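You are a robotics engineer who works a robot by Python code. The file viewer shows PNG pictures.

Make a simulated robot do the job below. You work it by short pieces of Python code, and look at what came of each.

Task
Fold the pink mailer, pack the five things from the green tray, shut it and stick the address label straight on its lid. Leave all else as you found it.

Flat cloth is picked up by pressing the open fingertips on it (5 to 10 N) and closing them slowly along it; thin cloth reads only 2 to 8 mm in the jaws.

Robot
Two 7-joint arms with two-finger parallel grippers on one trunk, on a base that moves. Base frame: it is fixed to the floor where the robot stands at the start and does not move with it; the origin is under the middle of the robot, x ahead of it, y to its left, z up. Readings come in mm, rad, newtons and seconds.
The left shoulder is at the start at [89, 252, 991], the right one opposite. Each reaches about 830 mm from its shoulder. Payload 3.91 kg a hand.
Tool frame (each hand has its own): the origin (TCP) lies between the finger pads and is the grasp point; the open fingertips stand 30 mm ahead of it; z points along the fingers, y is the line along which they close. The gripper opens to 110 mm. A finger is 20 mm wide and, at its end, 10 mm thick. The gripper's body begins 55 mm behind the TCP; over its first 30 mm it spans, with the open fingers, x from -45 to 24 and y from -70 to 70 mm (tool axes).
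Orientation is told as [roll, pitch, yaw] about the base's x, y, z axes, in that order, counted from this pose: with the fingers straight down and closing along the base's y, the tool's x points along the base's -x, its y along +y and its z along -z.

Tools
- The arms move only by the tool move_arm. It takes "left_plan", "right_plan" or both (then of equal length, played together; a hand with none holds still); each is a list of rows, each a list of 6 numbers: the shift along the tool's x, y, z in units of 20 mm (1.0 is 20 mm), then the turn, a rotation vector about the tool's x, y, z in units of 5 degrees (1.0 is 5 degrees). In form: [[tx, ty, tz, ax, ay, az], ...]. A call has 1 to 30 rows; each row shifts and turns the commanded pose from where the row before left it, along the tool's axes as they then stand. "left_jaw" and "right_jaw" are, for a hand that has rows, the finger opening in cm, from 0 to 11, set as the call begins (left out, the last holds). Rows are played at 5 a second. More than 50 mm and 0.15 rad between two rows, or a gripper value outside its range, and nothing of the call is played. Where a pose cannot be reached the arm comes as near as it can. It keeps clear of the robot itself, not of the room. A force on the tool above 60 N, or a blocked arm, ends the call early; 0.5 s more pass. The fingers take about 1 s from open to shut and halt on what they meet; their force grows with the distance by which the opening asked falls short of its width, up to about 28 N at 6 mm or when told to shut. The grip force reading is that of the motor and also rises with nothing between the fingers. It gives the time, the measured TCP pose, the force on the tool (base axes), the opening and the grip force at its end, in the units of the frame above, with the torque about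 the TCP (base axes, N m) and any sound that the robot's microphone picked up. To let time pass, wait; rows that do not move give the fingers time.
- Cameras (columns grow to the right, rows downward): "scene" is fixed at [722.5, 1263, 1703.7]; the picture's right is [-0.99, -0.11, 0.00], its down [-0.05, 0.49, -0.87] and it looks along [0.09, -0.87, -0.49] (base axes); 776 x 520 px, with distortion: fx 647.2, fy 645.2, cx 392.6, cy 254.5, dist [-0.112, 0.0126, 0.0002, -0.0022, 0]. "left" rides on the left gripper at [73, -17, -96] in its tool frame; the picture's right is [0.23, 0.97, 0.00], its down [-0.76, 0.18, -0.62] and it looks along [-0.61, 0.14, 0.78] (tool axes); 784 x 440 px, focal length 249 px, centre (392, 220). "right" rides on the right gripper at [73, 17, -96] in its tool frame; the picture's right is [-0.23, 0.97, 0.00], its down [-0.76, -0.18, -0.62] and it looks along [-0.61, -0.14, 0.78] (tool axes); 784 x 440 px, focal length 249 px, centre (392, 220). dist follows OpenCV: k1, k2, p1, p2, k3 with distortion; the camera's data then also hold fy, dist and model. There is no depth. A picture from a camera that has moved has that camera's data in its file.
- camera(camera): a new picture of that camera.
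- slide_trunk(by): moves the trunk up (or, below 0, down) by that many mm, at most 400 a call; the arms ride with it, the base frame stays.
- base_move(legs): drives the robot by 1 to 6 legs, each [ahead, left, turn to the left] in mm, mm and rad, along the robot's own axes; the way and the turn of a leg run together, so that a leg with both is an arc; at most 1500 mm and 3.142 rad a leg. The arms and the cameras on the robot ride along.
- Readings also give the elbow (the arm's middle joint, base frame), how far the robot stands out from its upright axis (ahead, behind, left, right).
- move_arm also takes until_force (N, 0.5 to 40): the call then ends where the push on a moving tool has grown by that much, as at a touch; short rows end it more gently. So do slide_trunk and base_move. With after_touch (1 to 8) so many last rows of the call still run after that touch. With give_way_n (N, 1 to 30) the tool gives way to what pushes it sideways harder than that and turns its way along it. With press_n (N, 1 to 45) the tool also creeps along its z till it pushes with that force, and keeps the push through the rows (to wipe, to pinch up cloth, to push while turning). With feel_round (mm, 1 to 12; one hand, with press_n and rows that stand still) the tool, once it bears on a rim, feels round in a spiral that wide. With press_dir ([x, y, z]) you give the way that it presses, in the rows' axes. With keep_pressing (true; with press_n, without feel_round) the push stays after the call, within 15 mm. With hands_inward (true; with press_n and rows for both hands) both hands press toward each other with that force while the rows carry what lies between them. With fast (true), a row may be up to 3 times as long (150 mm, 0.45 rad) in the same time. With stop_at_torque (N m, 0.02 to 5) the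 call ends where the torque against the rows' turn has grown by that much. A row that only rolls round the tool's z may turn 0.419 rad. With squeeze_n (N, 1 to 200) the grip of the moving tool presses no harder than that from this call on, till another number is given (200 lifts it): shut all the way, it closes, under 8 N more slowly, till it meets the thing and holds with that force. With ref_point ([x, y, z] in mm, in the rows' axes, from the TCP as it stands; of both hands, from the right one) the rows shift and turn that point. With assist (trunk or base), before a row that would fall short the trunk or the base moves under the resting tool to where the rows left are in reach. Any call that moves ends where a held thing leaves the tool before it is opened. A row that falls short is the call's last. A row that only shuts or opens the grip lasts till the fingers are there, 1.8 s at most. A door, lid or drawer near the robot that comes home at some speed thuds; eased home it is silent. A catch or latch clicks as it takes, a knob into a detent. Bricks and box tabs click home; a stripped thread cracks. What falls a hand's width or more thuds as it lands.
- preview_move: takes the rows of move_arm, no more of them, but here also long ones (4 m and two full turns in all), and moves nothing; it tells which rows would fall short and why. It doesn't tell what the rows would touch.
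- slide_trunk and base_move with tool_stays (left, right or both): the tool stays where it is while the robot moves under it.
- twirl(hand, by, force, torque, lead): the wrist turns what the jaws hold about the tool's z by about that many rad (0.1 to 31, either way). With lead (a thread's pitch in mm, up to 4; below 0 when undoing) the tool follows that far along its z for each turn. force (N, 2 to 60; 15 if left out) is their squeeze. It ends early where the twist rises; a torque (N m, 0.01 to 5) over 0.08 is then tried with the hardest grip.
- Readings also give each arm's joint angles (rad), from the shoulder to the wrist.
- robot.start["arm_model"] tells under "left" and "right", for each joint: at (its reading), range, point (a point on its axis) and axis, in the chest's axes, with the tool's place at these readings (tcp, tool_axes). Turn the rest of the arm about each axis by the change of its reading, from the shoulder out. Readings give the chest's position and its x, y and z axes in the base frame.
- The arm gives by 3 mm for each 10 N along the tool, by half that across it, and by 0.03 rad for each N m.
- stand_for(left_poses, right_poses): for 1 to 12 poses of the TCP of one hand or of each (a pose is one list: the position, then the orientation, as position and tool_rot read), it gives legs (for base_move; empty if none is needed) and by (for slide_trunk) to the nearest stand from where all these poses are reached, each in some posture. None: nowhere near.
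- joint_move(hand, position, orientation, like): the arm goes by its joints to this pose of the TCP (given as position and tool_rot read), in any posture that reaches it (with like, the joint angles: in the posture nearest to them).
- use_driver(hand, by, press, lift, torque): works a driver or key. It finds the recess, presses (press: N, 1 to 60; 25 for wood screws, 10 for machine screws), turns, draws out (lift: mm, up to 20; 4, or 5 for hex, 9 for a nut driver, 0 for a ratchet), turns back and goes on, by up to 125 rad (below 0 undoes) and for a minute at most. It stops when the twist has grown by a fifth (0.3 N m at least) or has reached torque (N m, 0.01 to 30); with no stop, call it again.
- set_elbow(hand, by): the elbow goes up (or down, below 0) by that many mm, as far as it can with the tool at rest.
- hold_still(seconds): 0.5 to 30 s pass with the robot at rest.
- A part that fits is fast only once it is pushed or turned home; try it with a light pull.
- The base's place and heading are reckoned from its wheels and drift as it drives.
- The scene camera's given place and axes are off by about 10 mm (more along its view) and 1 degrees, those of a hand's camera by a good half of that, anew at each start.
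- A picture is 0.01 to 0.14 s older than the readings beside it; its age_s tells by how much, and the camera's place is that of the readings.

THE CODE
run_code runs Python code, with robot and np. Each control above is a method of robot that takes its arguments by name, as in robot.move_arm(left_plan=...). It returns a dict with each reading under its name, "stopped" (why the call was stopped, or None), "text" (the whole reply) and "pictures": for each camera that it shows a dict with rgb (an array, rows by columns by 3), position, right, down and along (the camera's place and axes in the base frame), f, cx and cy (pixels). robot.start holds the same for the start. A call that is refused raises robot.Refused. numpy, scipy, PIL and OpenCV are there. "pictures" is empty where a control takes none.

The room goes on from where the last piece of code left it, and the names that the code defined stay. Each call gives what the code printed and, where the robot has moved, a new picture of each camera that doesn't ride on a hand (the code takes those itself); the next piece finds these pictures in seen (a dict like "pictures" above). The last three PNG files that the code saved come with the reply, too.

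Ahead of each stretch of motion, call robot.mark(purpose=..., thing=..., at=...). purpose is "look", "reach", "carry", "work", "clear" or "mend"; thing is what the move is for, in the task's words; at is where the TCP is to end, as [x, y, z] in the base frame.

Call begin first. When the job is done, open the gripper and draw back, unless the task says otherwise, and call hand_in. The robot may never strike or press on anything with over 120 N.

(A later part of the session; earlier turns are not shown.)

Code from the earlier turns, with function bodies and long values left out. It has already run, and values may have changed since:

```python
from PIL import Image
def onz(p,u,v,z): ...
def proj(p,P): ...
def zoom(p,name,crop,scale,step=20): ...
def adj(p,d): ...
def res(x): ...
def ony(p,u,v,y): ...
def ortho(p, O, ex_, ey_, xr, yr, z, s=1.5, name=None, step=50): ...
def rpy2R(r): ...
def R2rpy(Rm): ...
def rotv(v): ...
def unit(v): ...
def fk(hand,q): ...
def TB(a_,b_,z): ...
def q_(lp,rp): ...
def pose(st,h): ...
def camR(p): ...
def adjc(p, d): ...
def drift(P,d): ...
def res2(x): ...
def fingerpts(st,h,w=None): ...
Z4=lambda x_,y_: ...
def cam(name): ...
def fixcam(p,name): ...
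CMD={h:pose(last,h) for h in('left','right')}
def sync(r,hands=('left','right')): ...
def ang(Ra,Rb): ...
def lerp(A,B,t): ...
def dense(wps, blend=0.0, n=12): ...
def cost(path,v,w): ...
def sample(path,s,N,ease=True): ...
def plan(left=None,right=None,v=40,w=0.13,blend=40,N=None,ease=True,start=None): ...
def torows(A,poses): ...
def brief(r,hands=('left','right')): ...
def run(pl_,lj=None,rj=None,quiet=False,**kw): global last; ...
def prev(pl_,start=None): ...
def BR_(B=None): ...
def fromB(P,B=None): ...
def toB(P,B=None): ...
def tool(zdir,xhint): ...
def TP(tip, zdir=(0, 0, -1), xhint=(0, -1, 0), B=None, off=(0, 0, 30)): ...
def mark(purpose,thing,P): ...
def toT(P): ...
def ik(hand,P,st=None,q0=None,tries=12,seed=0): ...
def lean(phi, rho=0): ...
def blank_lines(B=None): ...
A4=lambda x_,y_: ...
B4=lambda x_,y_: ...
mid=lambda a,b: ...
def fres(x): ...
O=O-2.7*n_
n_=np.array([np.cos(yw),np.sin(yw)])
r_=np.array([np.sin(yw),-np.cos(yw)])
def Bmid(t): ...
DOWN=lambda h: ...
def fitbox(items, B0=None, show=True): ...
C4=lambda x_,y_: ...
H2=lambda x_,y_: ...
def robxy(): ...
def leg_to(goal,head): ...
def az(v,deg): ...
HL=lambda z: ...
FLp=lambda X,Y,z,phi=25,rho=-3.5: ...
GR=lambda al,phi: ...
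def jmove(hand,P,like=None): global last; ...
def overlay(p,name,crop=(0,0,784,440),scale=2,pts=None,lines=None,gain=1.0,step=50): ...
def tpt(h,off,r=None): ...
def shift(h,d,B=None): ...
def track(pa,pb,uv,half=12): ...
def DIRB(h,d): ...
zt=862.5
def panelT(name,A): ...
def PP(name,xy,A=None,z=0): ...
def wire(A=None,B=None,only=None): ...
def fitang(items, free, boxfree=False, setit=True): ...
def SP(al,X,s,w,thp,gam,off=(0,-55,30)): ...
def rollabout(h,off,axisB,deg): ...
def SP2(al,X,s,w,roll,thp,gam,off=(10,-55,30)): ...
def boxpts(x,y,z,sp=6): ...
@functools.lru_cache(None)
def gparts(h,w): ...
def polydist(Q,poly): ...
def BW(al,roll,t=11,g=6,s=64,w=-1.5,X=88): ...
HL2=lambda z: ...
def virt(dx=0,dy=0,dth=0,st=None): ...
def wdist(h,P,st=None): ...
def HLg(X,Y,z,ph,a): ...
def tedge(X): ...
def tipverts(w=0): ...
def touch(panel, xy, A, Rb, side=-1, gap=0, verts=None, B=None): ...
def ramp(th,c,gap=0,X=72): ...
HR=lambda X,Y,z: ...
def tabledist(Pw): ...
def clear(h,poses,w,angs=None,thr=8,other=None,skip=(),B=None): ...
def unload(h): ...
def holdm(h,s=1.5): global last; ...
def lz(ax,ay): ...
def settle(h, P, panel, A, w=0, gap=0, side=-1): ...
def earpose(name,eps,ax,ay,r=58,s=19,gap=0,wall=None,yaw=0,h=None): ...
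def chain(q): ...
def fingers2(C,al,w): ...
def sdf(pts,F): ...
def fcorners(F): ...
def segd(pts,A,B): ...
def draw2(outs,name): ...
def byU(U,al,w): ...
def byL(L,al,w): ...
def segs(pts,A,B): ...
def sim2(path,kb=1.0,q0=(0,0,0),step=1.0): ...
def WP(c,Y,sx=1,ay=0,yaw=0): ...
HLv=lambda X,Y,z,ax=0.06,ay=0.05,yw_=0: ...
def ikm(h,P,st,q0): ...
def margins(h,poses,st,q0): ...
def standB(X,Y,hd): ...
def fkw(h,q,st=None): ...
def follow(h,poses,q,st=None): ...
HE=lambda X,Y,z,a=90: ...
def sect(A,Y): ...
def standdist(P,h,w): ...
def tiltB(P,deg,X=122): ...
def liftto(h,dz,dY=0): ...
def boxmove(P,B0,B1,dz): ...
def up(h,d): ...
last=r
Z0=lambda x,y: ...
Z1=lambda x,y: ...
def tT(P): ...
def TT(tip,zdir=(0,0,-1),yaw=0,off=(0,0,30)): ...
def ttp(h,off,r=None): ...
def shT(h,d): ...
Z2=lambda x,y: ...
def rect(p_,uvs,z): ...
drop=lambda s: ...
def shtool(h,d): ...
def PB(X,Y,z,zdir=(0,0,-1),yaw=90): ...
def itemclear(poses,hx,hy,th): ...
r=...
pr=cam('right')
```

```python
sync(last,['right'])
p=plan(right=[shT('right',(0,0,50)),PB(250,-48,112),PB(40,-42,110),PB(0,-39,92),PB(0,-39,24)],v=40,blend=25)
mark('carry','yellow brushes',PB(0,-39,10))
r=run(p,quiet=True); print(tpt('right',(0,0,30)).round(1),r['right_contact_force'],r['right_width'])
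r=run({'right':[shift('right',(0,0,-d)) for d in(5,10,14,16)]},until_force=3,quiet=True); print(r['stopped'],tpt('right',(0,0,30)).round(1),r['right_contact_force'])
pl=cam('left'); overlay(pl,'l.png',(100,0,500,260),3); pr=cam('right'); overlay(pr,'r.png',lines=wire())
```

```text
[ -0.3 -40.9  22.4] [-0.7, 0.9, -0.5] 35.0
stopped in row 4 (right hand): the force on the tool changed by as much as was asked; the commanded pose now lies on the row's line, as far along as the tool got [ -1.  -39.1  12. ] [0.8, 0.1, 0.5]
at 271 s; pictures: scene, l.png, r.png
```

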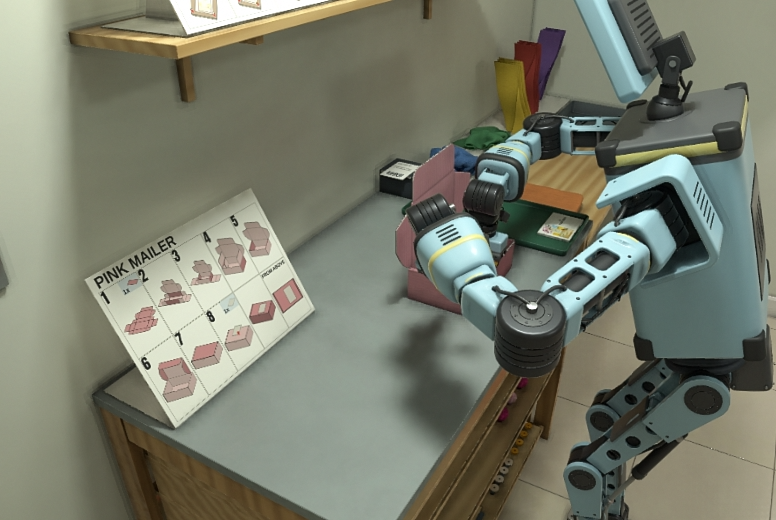

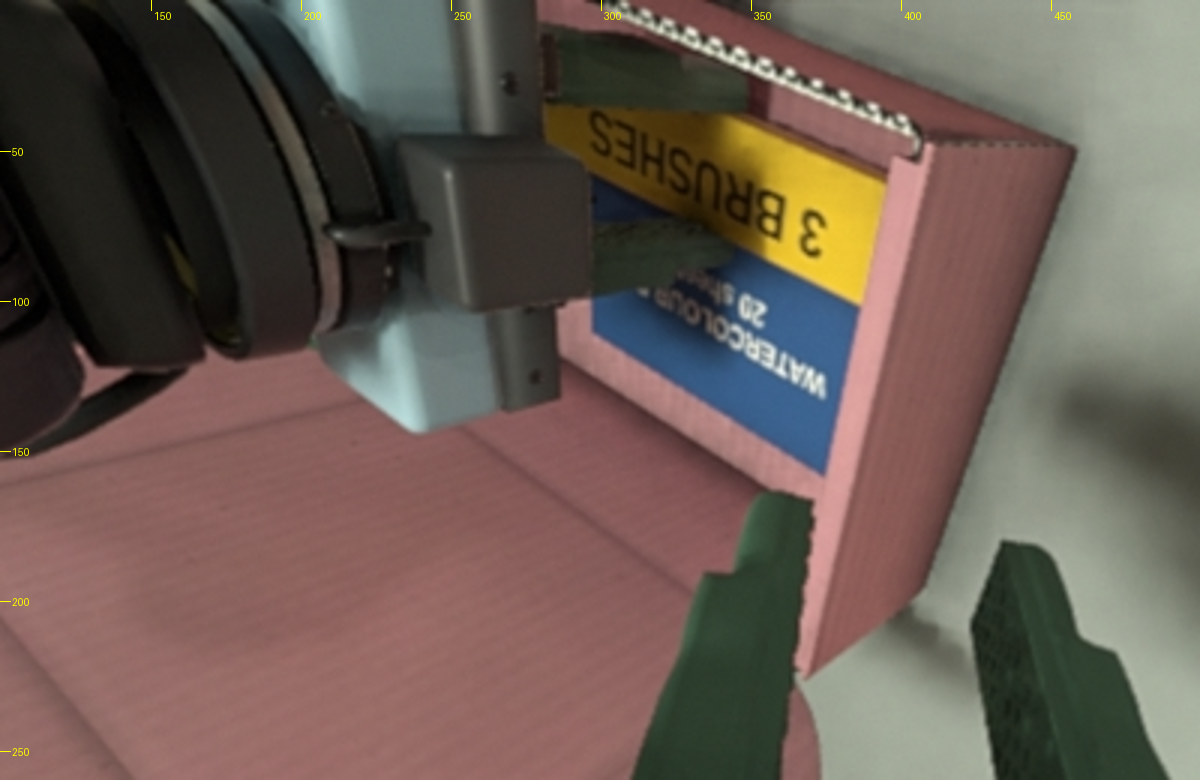

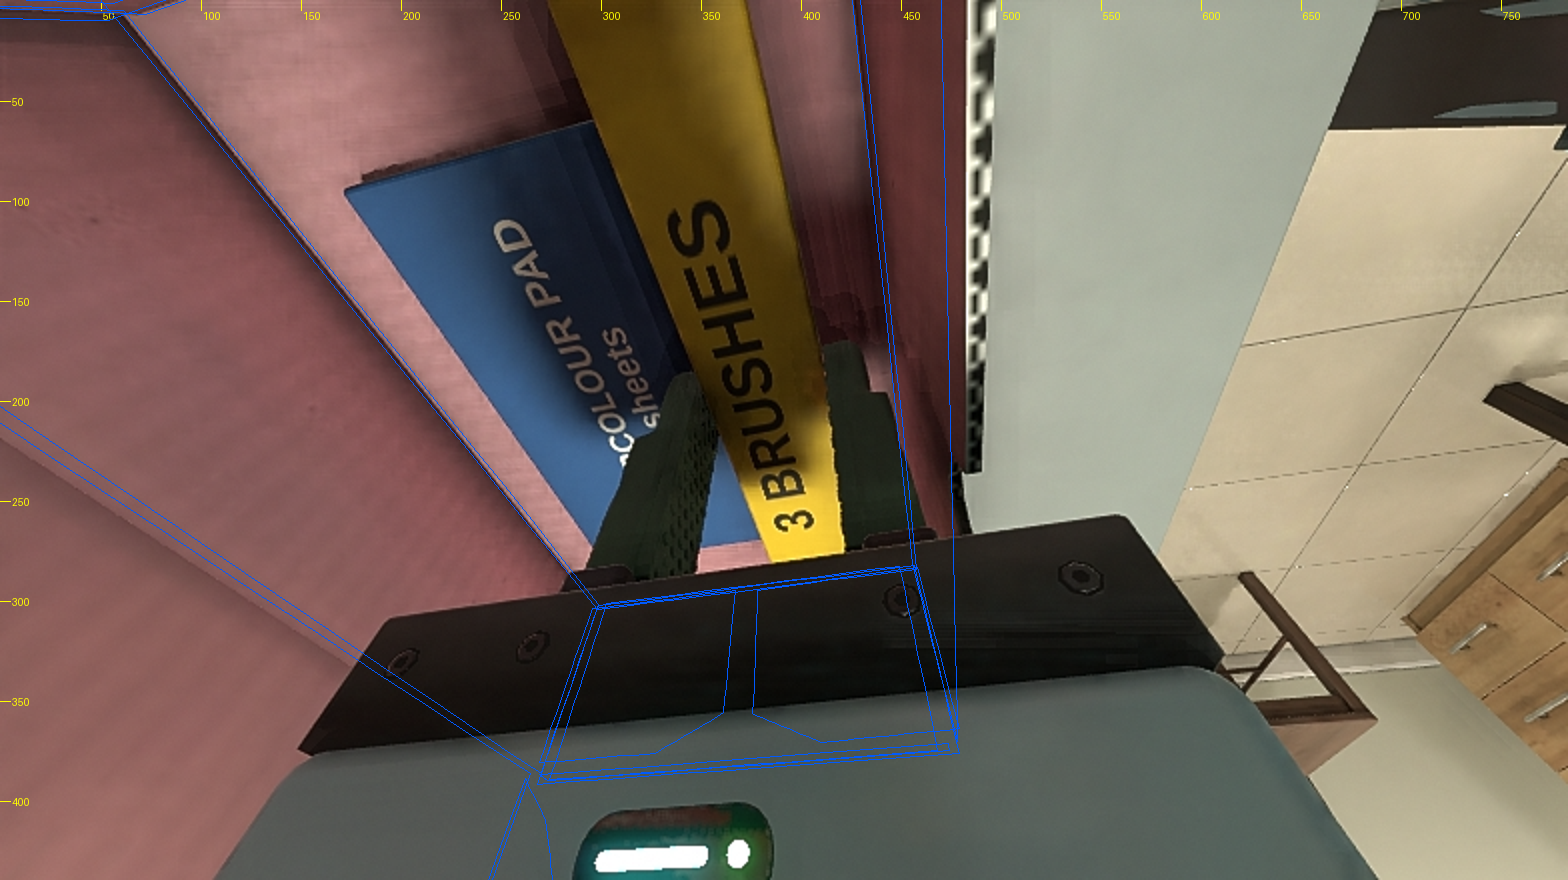

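```python
def release(w,top,nm):
    P0=shift('right',(0,0,0.6)); mark('clear',nm,top)
    return run({'right':[P0]+plan(right=[top],v=32,start={'right':P0})['right']},rj=w,quiet=True)
r=release(42,PB(0,-39,96),'yellow brushes')
zp=lean(12)
Hp=TT((488,384,30),zp,4)
p=plan(right=[PB(60,-42,108),PB(230,-45,112,yaw=78),TT((440,290,105),lean(6),30),TT((486,378,60),zp,6),Hp],v=46,w=0.14,blend=35)
clear('right',p['right'],58,thr=8); prev(p)
mark('reach','red pencils',Hp)
r=run(p,rj=58,squeeze_n=200)
pr=cam('right'); overlay(pr,'r.png')
```

```text
right clear | n 16
16 rows: every row is in reach
t 276.2 stopped: None
  left tip(box) [-167.8  -25.9  134.9] err [ 1.1 -0.2  0.9] 0.001 F(box) [0.1 0.8 0.5] T [ 0.01 -0.01 -0.01] w 31.8 0.2
  right tip(box) [442.9 195.   31.7] err [-0.1  1.   1.8] 0.005 F(box) [ 1.   0.5 -0.3] T [ 0.    0.   -0.01] w 57.8 0.1
  > right joints allow a turn about the tool's z of: [2.618, -3.316]
  > stops so far: 1
at 276 s; pictures: scene, r.png
```

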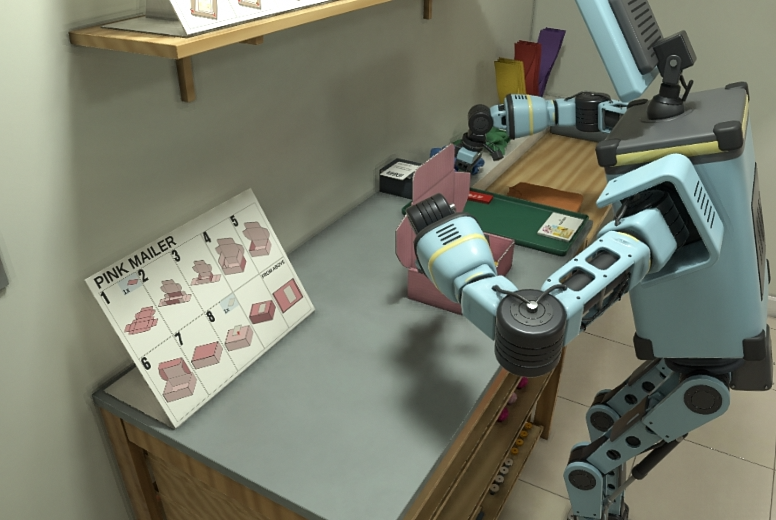

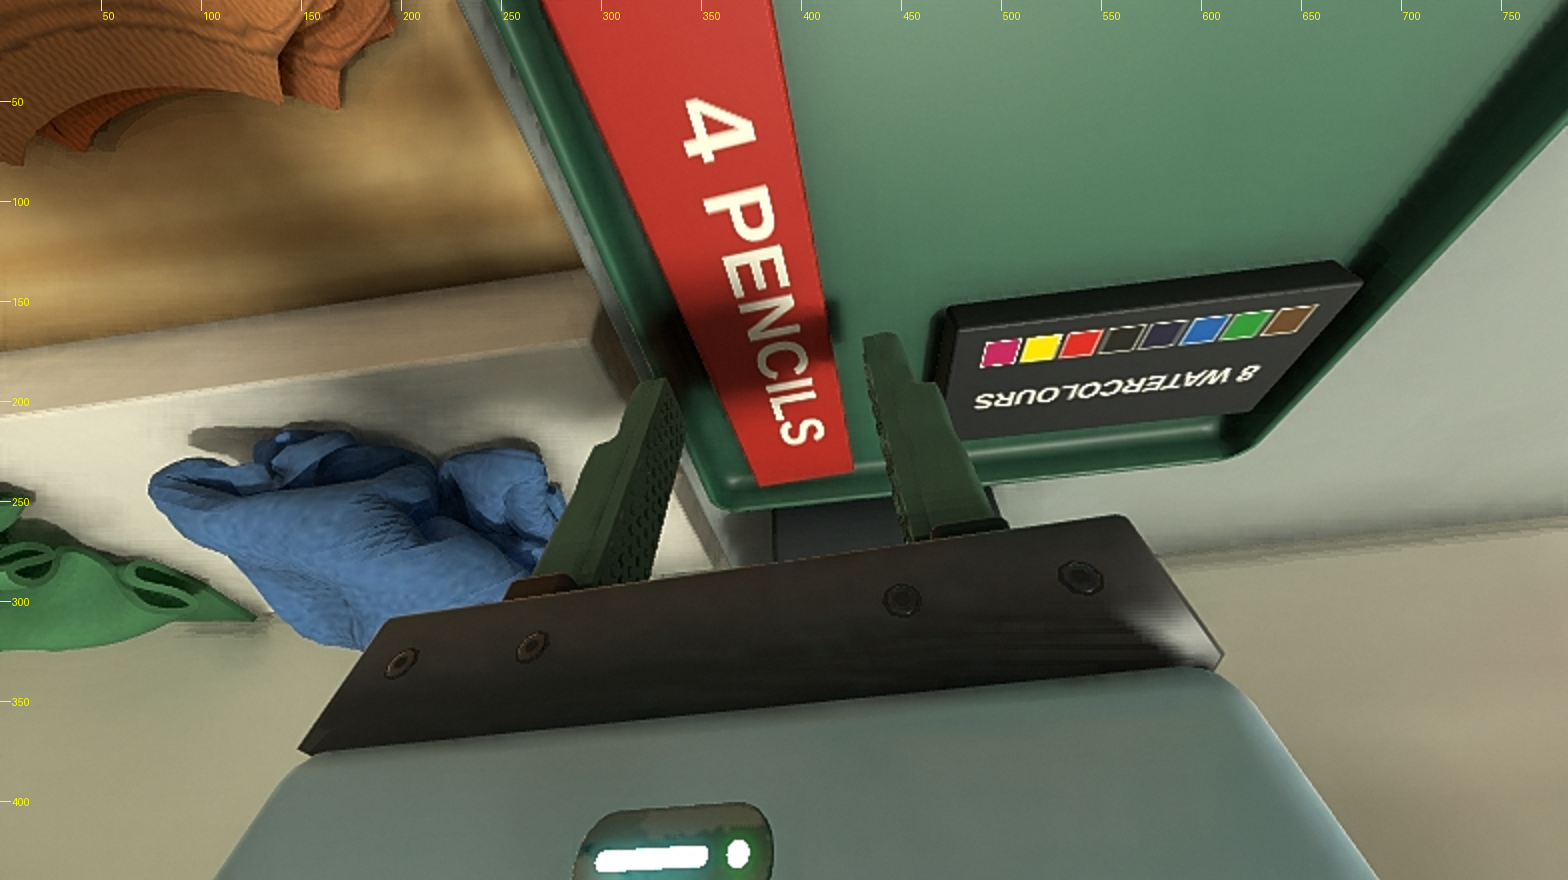

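```python
import inspect
pr=cam('right')
Image.fromarray(pr['rgb']).resize((1568,880),Image.BICUBIC).save('r.png')
for nm,uv,z in [('L far',(772,0),13),('L near',(855,470),13),('R far',(543,0),13),('R near',(759,486),13),('rim',(600,270),17.5)]:
    print(nm,tT(onz(pr,uv[0]/2,uv[1]/2,zt+z)))
print(tT(CMD['right'][0]), ttp('right',(0,0,30)))
```

```text
L far [472.3 299.3  13. ]
L near [461.5 463.1  13. ]
R far [516.8 292.6  13. ]
R near [506.1 467.1  13. ]
rim [528.7 347.6  17.5]
[488.4 377.8  59.3] [487.9 385.   31.7]
at 276 s; pictures: r.png
```

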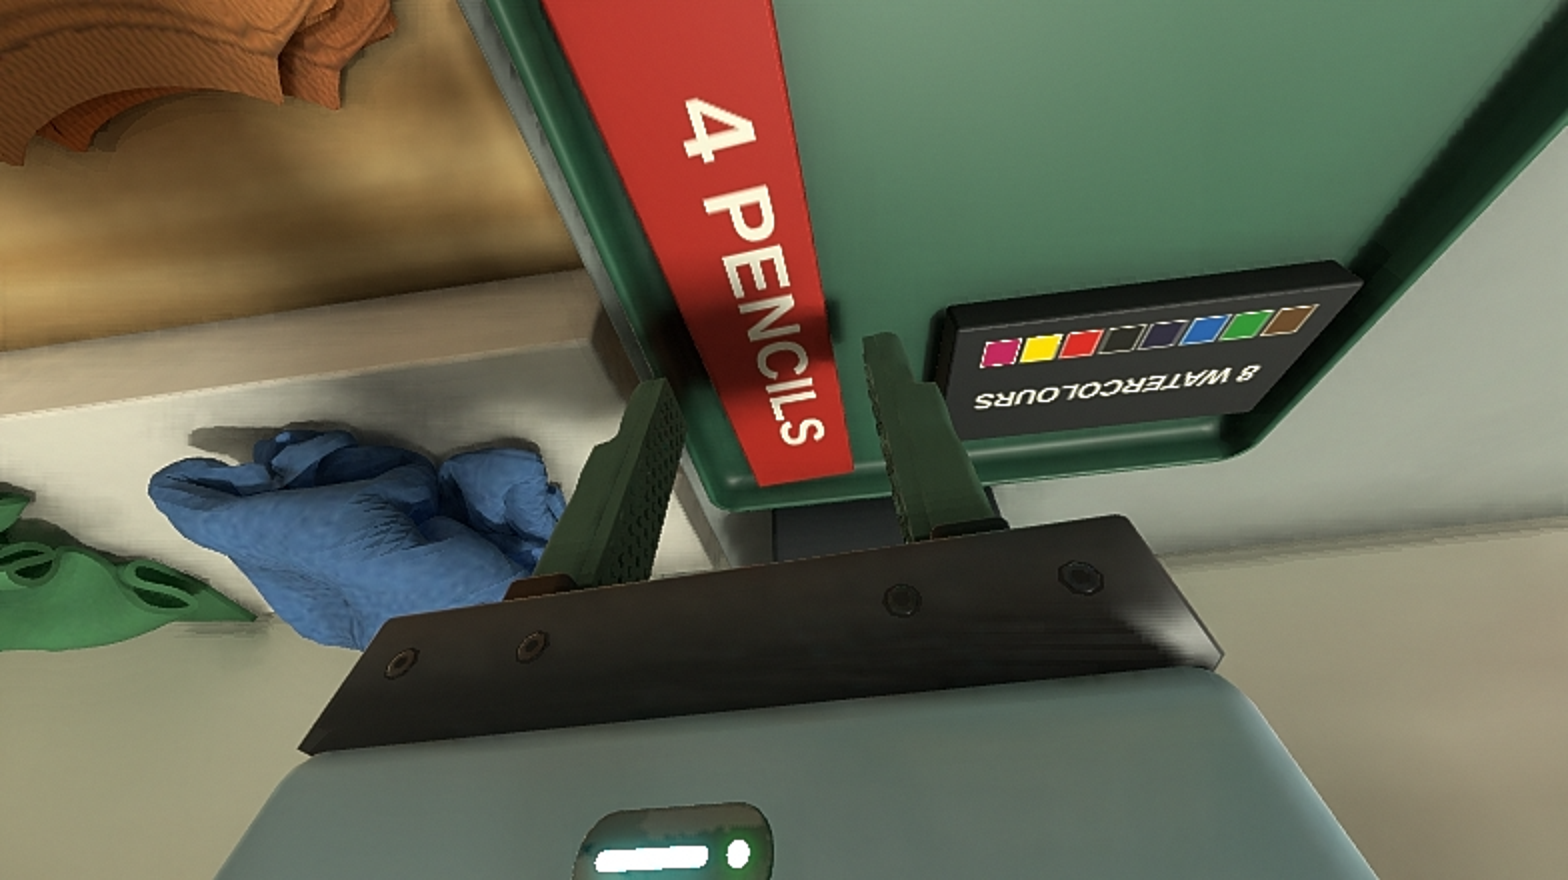

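```python
zoom(pr,'z1.png',(230,40,470,270),5)
ortho(pr,O,r_,n_,(440,560),(320,500),zt+17.5,s=6,name='o1.png',step=10)
for uv in [(665,378),(864,338)]:
    print(tT(onz(pr,uv[0]/2,uv[1]/2,zt+29.6)))
```

```text
[519.4 379.3  29.6]
[457.9 374.3  29.6]
at 276 s; pictures: z1.png, o1.png
```

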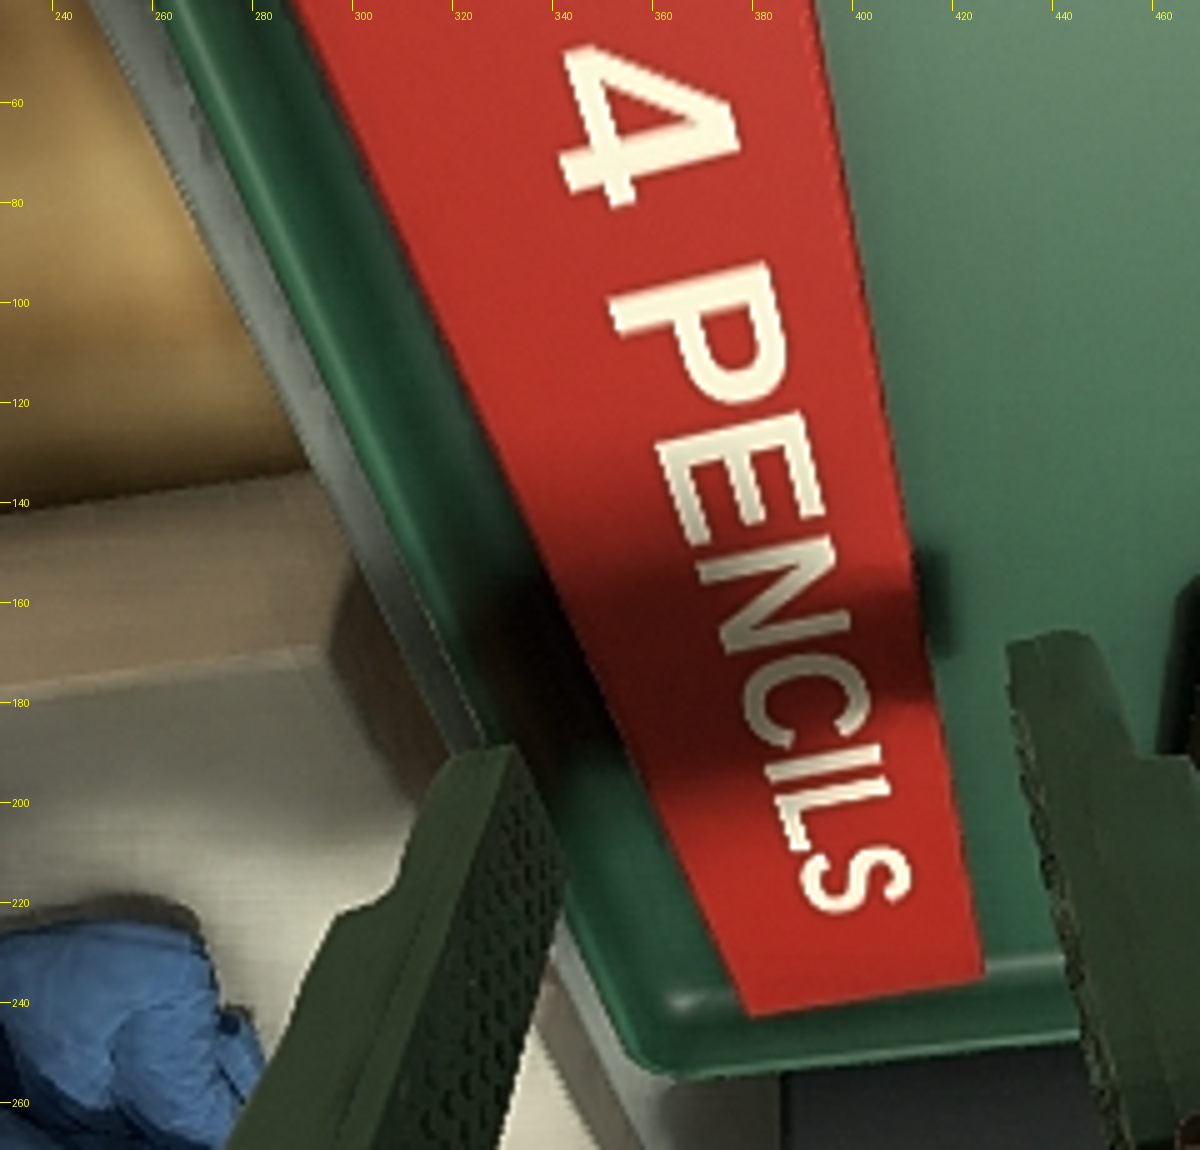

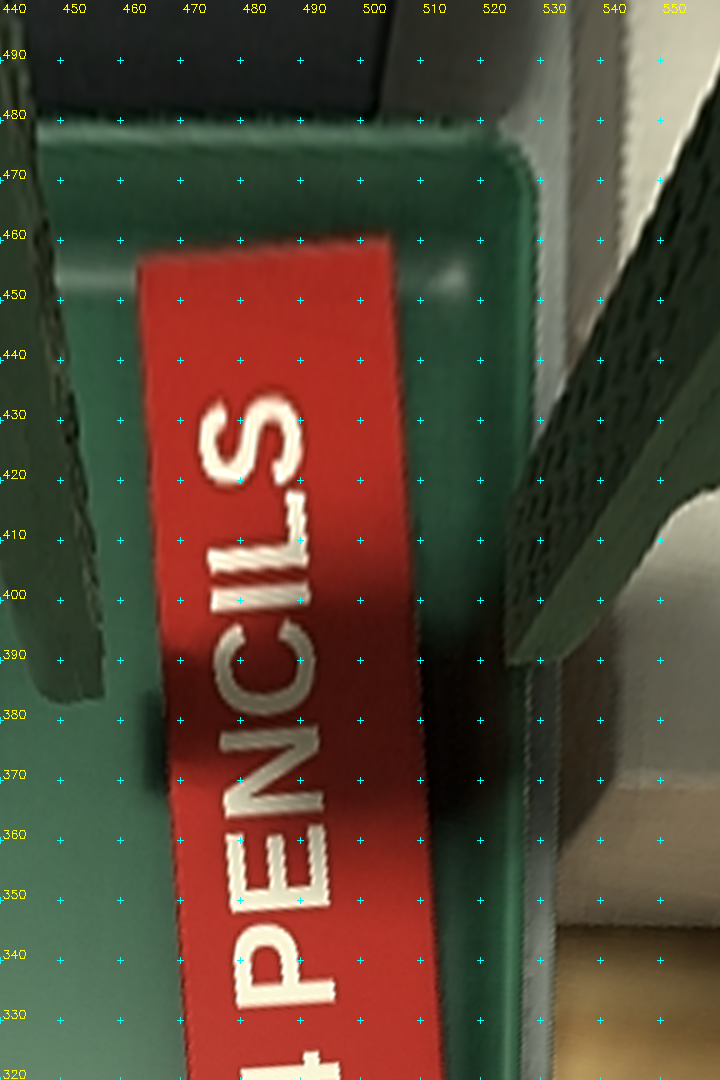

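```python
print(last['right_width'], last['right_finger_force'])
p_,Rm=pose(last,'right')
w=last['right_width']
for sy in (-1,1):
    for dy in (0,10):
        for sx in (10,-10):
            print(sy,dy,sx,proj(pr,(p_+Rm@np.array([sx,sy*(w/2+dy),30.]))[None]).round(1), tT(p_+Rm@np.array([sx,sy*(w/2+dy),30.])))
zoom(pr,'z1.png',(290,150,480,260),7,step=10)
```

```text
57.8 0.1
-1 0 10 [[334.5 186.5]] [517.5 377.4  29.7]
-1 0 -10 [[345.4 212. ]] [516.  396.9  33.9]
-1 10 10 [[319.2 189.5]] [527.4 378.1  29.8]
-1 10 -10 [[331.2 214.6]] [526.  397.6  33.9]
1 0 10 [[428.7 167.9]] [459.8 373.1  29.6]
1 0 -10 [[432.9 196.2]] [458.4 392.6  33.8]
1 10 10 [[446.1 164.4]] [449.8 372.3  29.6]
1 10 -10 [[448.9 193.3]] [448.4 391.9  33.7]
at 276 s; pictures: z1.png
```

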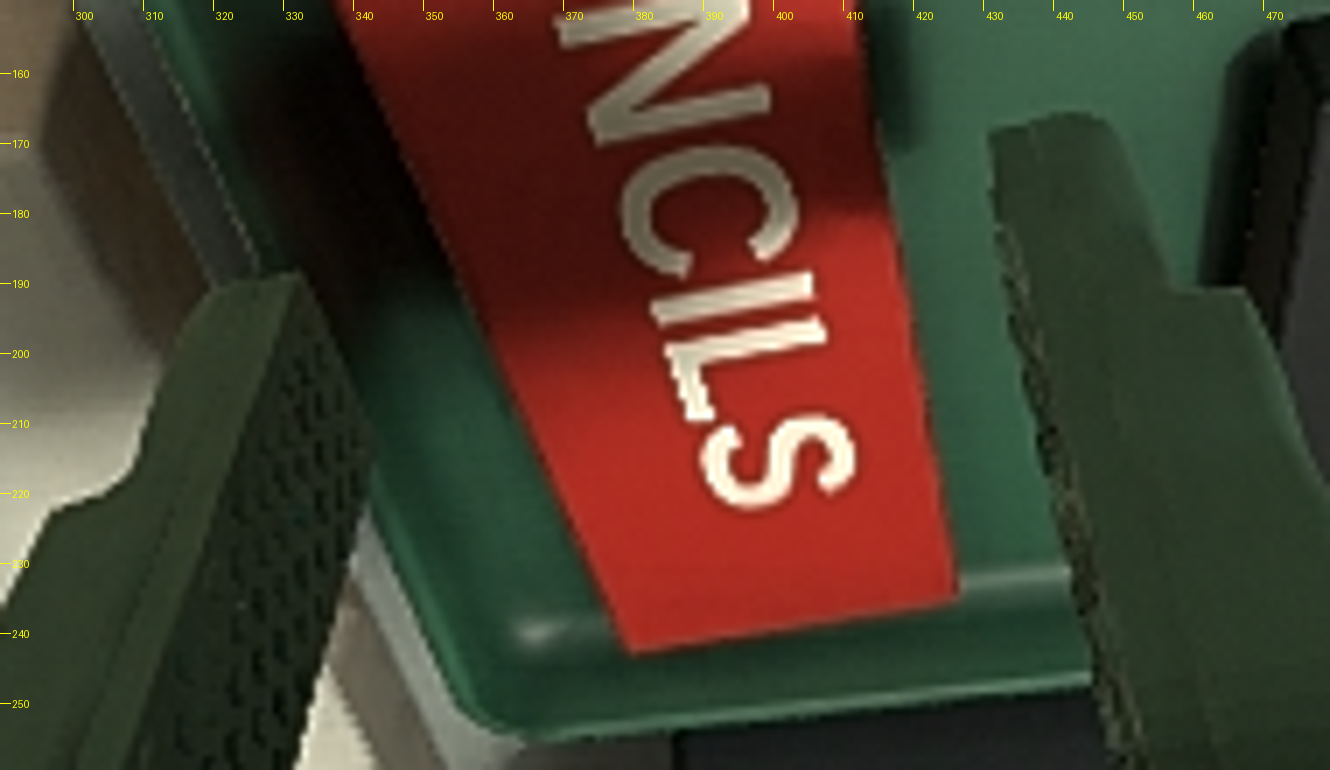

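```python
P1=TT((484.2,378,18),lean(12),4); P2=TT((483.6,377.5,12),lean(12),4); P3=TT((479,377,6.6),lean(12),4)
mark('reach','pencils',P3)
pl_=plan(right=[P1,P2,P3],v=5,blend=3)
r=run(pl_,until_force=4)
print(ttp('right',(0,0,30)))
pr=cam('right'); zoom(pr,'z1.png',(260,80,500,270),5)
```

```text
t 277.9 stopped: stopped in row 6 (right hand): the force on the tool changed by as much as was asked; the commanded pose now lies on the row's line, as far along as the tool got
  left tip(box) [-168.3  -25.9  134.5] err [ 0.6 -0.2  0.5] 0.001 F(box) [ 0.2 -0.2 -0.5] T [ 0.01 -0.02 -0.05] w 31.8 0.2
  right tip(box) [439.5 189.1  19.6] err [0. 0. 0.] 0.0 F(box) [0.3 1.8 4. ] T [ 0.07 -0.11  0.06] w 57.8 0.1
  > right joints allow a turn about the tool's z of: [2.618, -3.316]
  > stops so far: 1
  > stopped in row 6 (right hand): the force on the tool changed by as much as was asked; the commanded pose now lies on the row's line, as far along as the tool got
[484.5 379.1  19.6]
at 278 s; pictures: scene, z1.png
```

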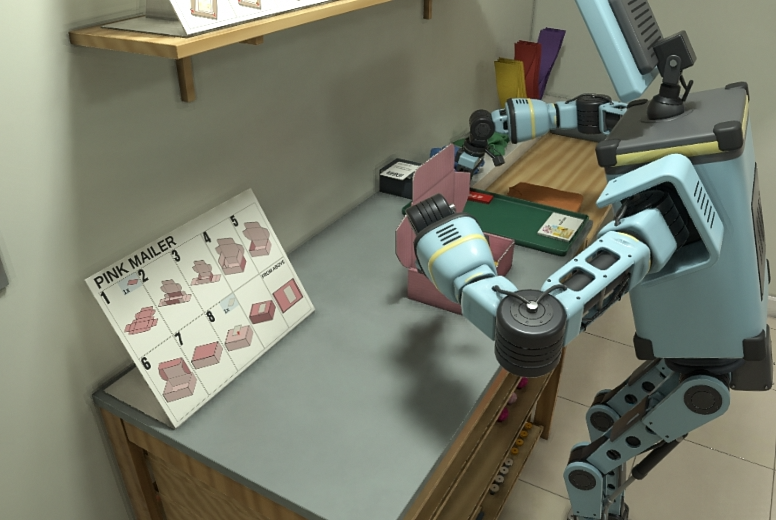

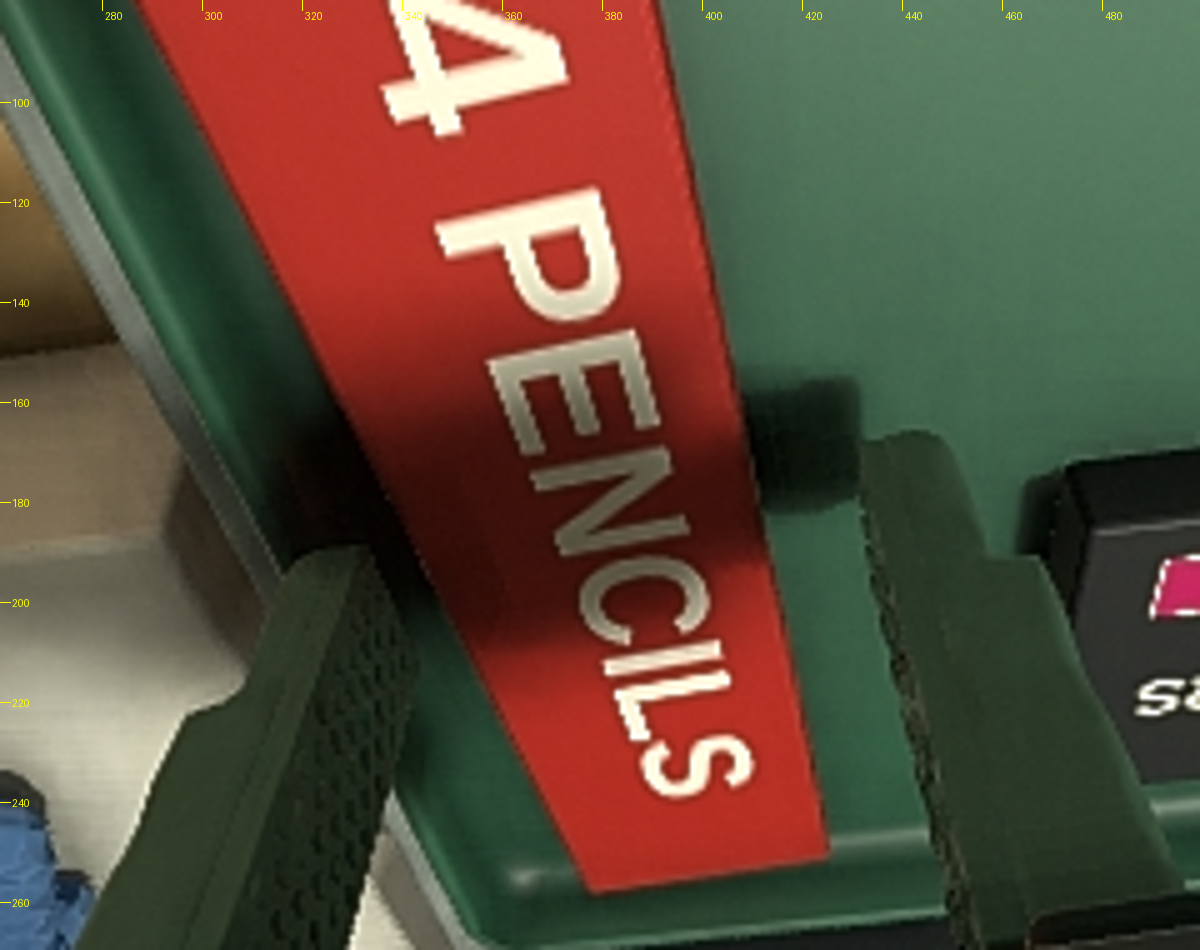

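```python
for z in (11,13,15):
    print(z,[tT(onz(pr,u,v,zt+z)).tolist() for u,v in [(286.5,80),(340,184),(378.5,257.5),(425.5,251),(391.5,80)]])
for u,v in [(260,95),(300,167),(315,196),(342,240)]: print('rim outer',tT(onz(pr,u,v,zt+17.5)))
print('finger',tT(onz(pr,332.5,189,zt+17.5)),tT(onz(pr,343,212,zt+21.7)),tT(onz(pr,318,191,zt+17.5)))
ortho(pr,O,r_,n_,(470,550),(320,420),zt+13,s=9,name='o1.png',step=10)
```

```text
11 [[515.6, 311.7, 11.0], [511.3, 375.3, 11.0], [504.3, 469.4, 11.0], [460.7, 466.8, 11.0], [469.7, 319.1, 11.0]]
13 [[514.8, 311.0, 13.0], [510.6, 373.6, 13.0], [503.7, 466.1, 13.0], [460.8, 463.6, 13.0], [469.7, 318.3, 13.0]]
15 [[514.0, 310.4, 15.0], [509.8, 371.9, 15.0], [503.0, 462.8, 15.0], [460.9, 460.3, 15.0], [469.6, 317.5, 15.0]]
rim outer [527.1 313.5  17.5]
rim outer [526.8 353.5  17.5]
rim outer [527.4 376.7  17.5]
rim outer [525.3 426.7  17.5]
finger [514.6 372.9  17.5] [512.9 390.2  21.7] [523.9 372.9  17.5]
at 278 s; pictures: o1.png
```

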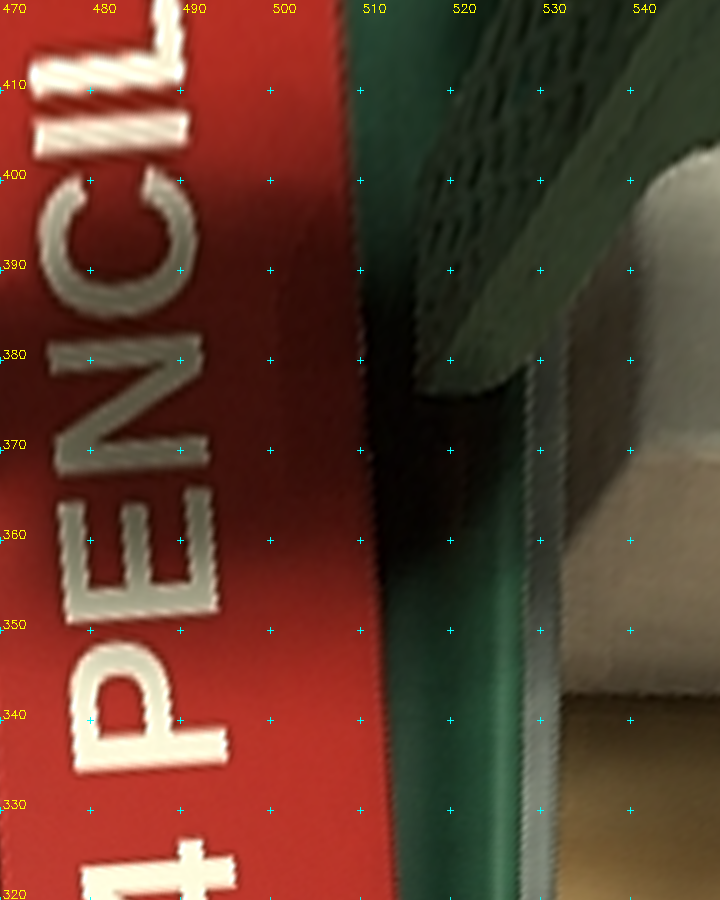

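```python
P1=TT((482.0,379,20.2),lean(12),4); P2=TT((481.9,378.3,12),lean(12),4); P3=TT((479,377.5,6.8),lean(12),4)
mark('reach','pencils',P3)
pl_={'right':[P1]+plan(right=[P2,P3],v=4,blend=2,start={'right':P1})['right']}
r=run(pl_,until_force=5)
print(ttp('right',(0,0,30)))
pr=cam('right'); zoom(pr,'z1.png',(260,80,500,270),5)
```

```text
t 279.3 stopped: stopped in row 4 (right hand): the force on the tool changed by as much as was asked; the commanded pose now lies on the row's line, as far along as the tool got
  left tip(box) [-168.   -26.1  134.7] err [ 0.9 -0.4  0.7] 0.001 F(box) [ 0.1  0.  -0.2] T [ 0.02 -0.02 -0.02] w 31.8 0.1
  right tip(box) [439.4 188.5  19.7] err [0. 0. 0.] 0.0 F(box) [ 0.5 -0.1  0.9] T [ 0.01 -0.02 -0.03] w 58.2 0.5
  > right joints allow a turn about the tool's z of: [2.618, -3.316]
  > stops so far: 1
  > stopped in row 4 (right hand): the force on the tool changed by as much as was asked; the commanded pose now lies on the row's line, as far along as the tool got
[484.4 378.5  19.7]
at 279 s; pictures: scene, z1.png
```

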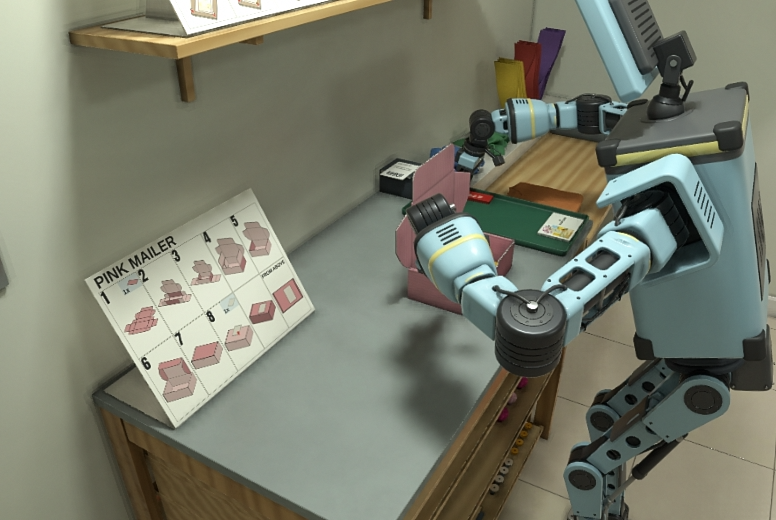

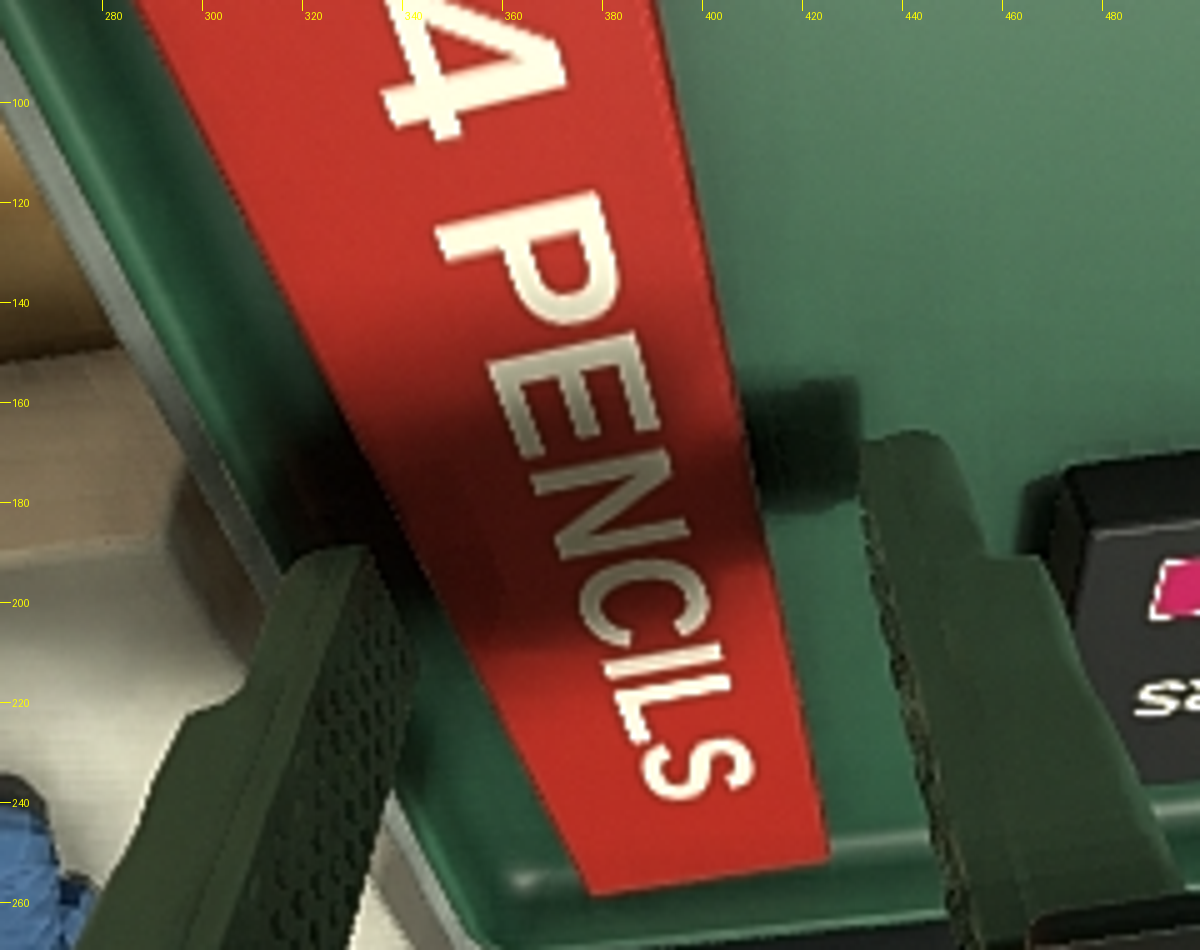

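```python
print(last['text'])
P1=shT('right',(-1,0,3.5)); mark('mend','pencils',P1)
r=run({'right':[P1]},quiet=True)
print(ttp('right',(0,0,30)), tT(CMD['right'][0]+30*CMD['right'][1][:,2]))
```

```text
time_s: 279.3
left_position: [730.1, 137.7, 1021.6]
left_tool_rot: [-0.614, -0.082, -0.368]
left_contact_force: [0.0, -0.1, -0.2]
left_ft_torque: [-0.03, -0.01, -0.02]
left_width: 31.8
left_finger_force: 0.1
left_joint angles: [1.274, 1.279, -0.88, 2.091, -1.307, 1.222, -2.414]
left_elbow: [609.0, 510.0, 1138.9]
right_position: [670.5, -519.2, 911.5]
right_tool_rot: [-0.002, -0.209, -0.345]
right_contact_force: [-0.3, -0.4, 0.9]
right_ft_torque: [-0.02, 0.0, -0.03]
right_width: 58.2
right_finger_force: 0.5
right_joint angles: [1.754, 0.752, -1.58, 1.19, 1.417, -1.215, 0.389]
right_elbow: [328.6, -481.7, 1150.6]
right joints allow a turn about the tool's z of: [2.618, -3.316]
trunk travel left (down, up): [-452.0, 63.0]
robot x, y, heading: [240.8, 62.2, -0.423]
stands out: [664.0, 280.0, 639.0, 521.0]
chest position: [265.0, 49.0, 1201.6]
chest axes: [[0.8545, -0.3856, -0.348], [0.4113, 0.9115, -0.0001], [0.3173, -0.1431, 0.9375]]
stops so far: 1
stopped in row 4 (right hand): the force on the tool changed by as much as was asked; the commanded pose now lies on the row's line, as far along as the tool got
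[484.1 378.1  20.8] [483.4 378.5  23.2]
at 280 s; pictures: scene
```

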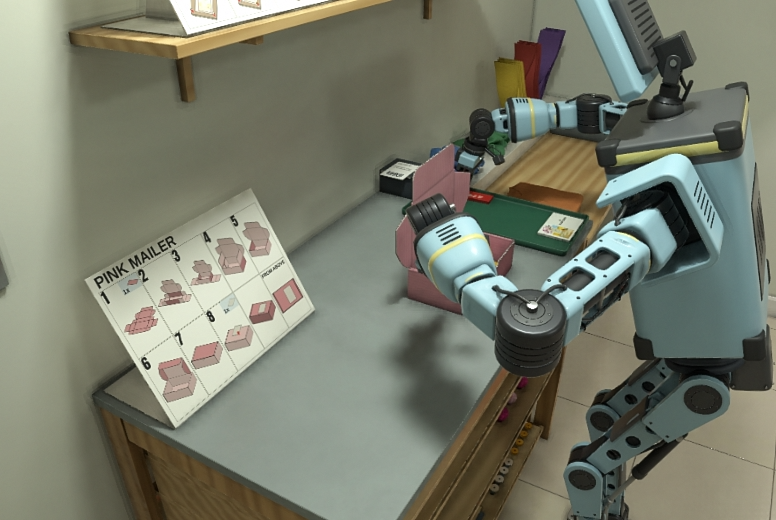

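```python
r=robot.camera(camera='right'); print(r.keys()); pr=fixcam(r['pictures']['right'],'right')
print(r['text'][:600])
print('finger',tT(onz(pr,332.5,189,zt+18.7)))
zoom(pr,'z1.png',(280,130,400,230),8,step=10)
```

```text
dict_keys(['stopped', 'text', 'taken', 'pictures'])
taken
finger [513.2 371.7  18.7]
at 280 s; pictures: z1.png
```

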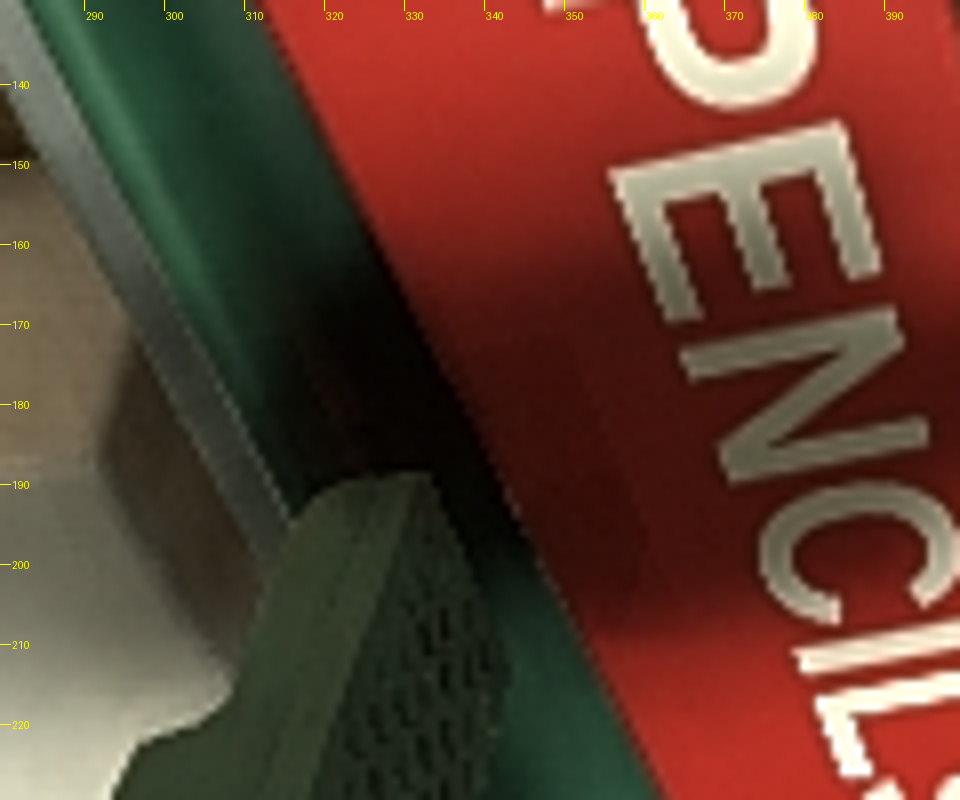

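```python
P2=shT('right',(0,0,-12)); P3=shT('right',(-3,0,-17.3))
mark('reach','pencils',P3)
r=run(plan(right=[P2,P3],v=4,blend=2),until_force=5)
print(ttp('right',(0,0,30)))
pr=cam('right'); zoom(pr,'z1.png',(260,80,500,270),5)
```

```text
t 281.2 stopped: None
  left tip(box) [-168.   -25.9  134.6] err [ 0.9 -0.1  0.6] 0.001 F(box) [-0.1  0.3 -0.5] T [0.02 0.01 0.  ] w 31.8 0.0
  right tip(box) [436.3 188.1   5.6] err [ 1.1 -0.3 -0.2] 0.006 F(box) [0.  0.7 0.7] T [ 0.   -0.01 -0.01] w 57.8 0.0
  > right joints allow a turn about the tool's z of: [2.618, -3.316]
  > stops so far: 1
[481.3 378.1   5.6]
at 281 s; pictures: scene, z1.png
```

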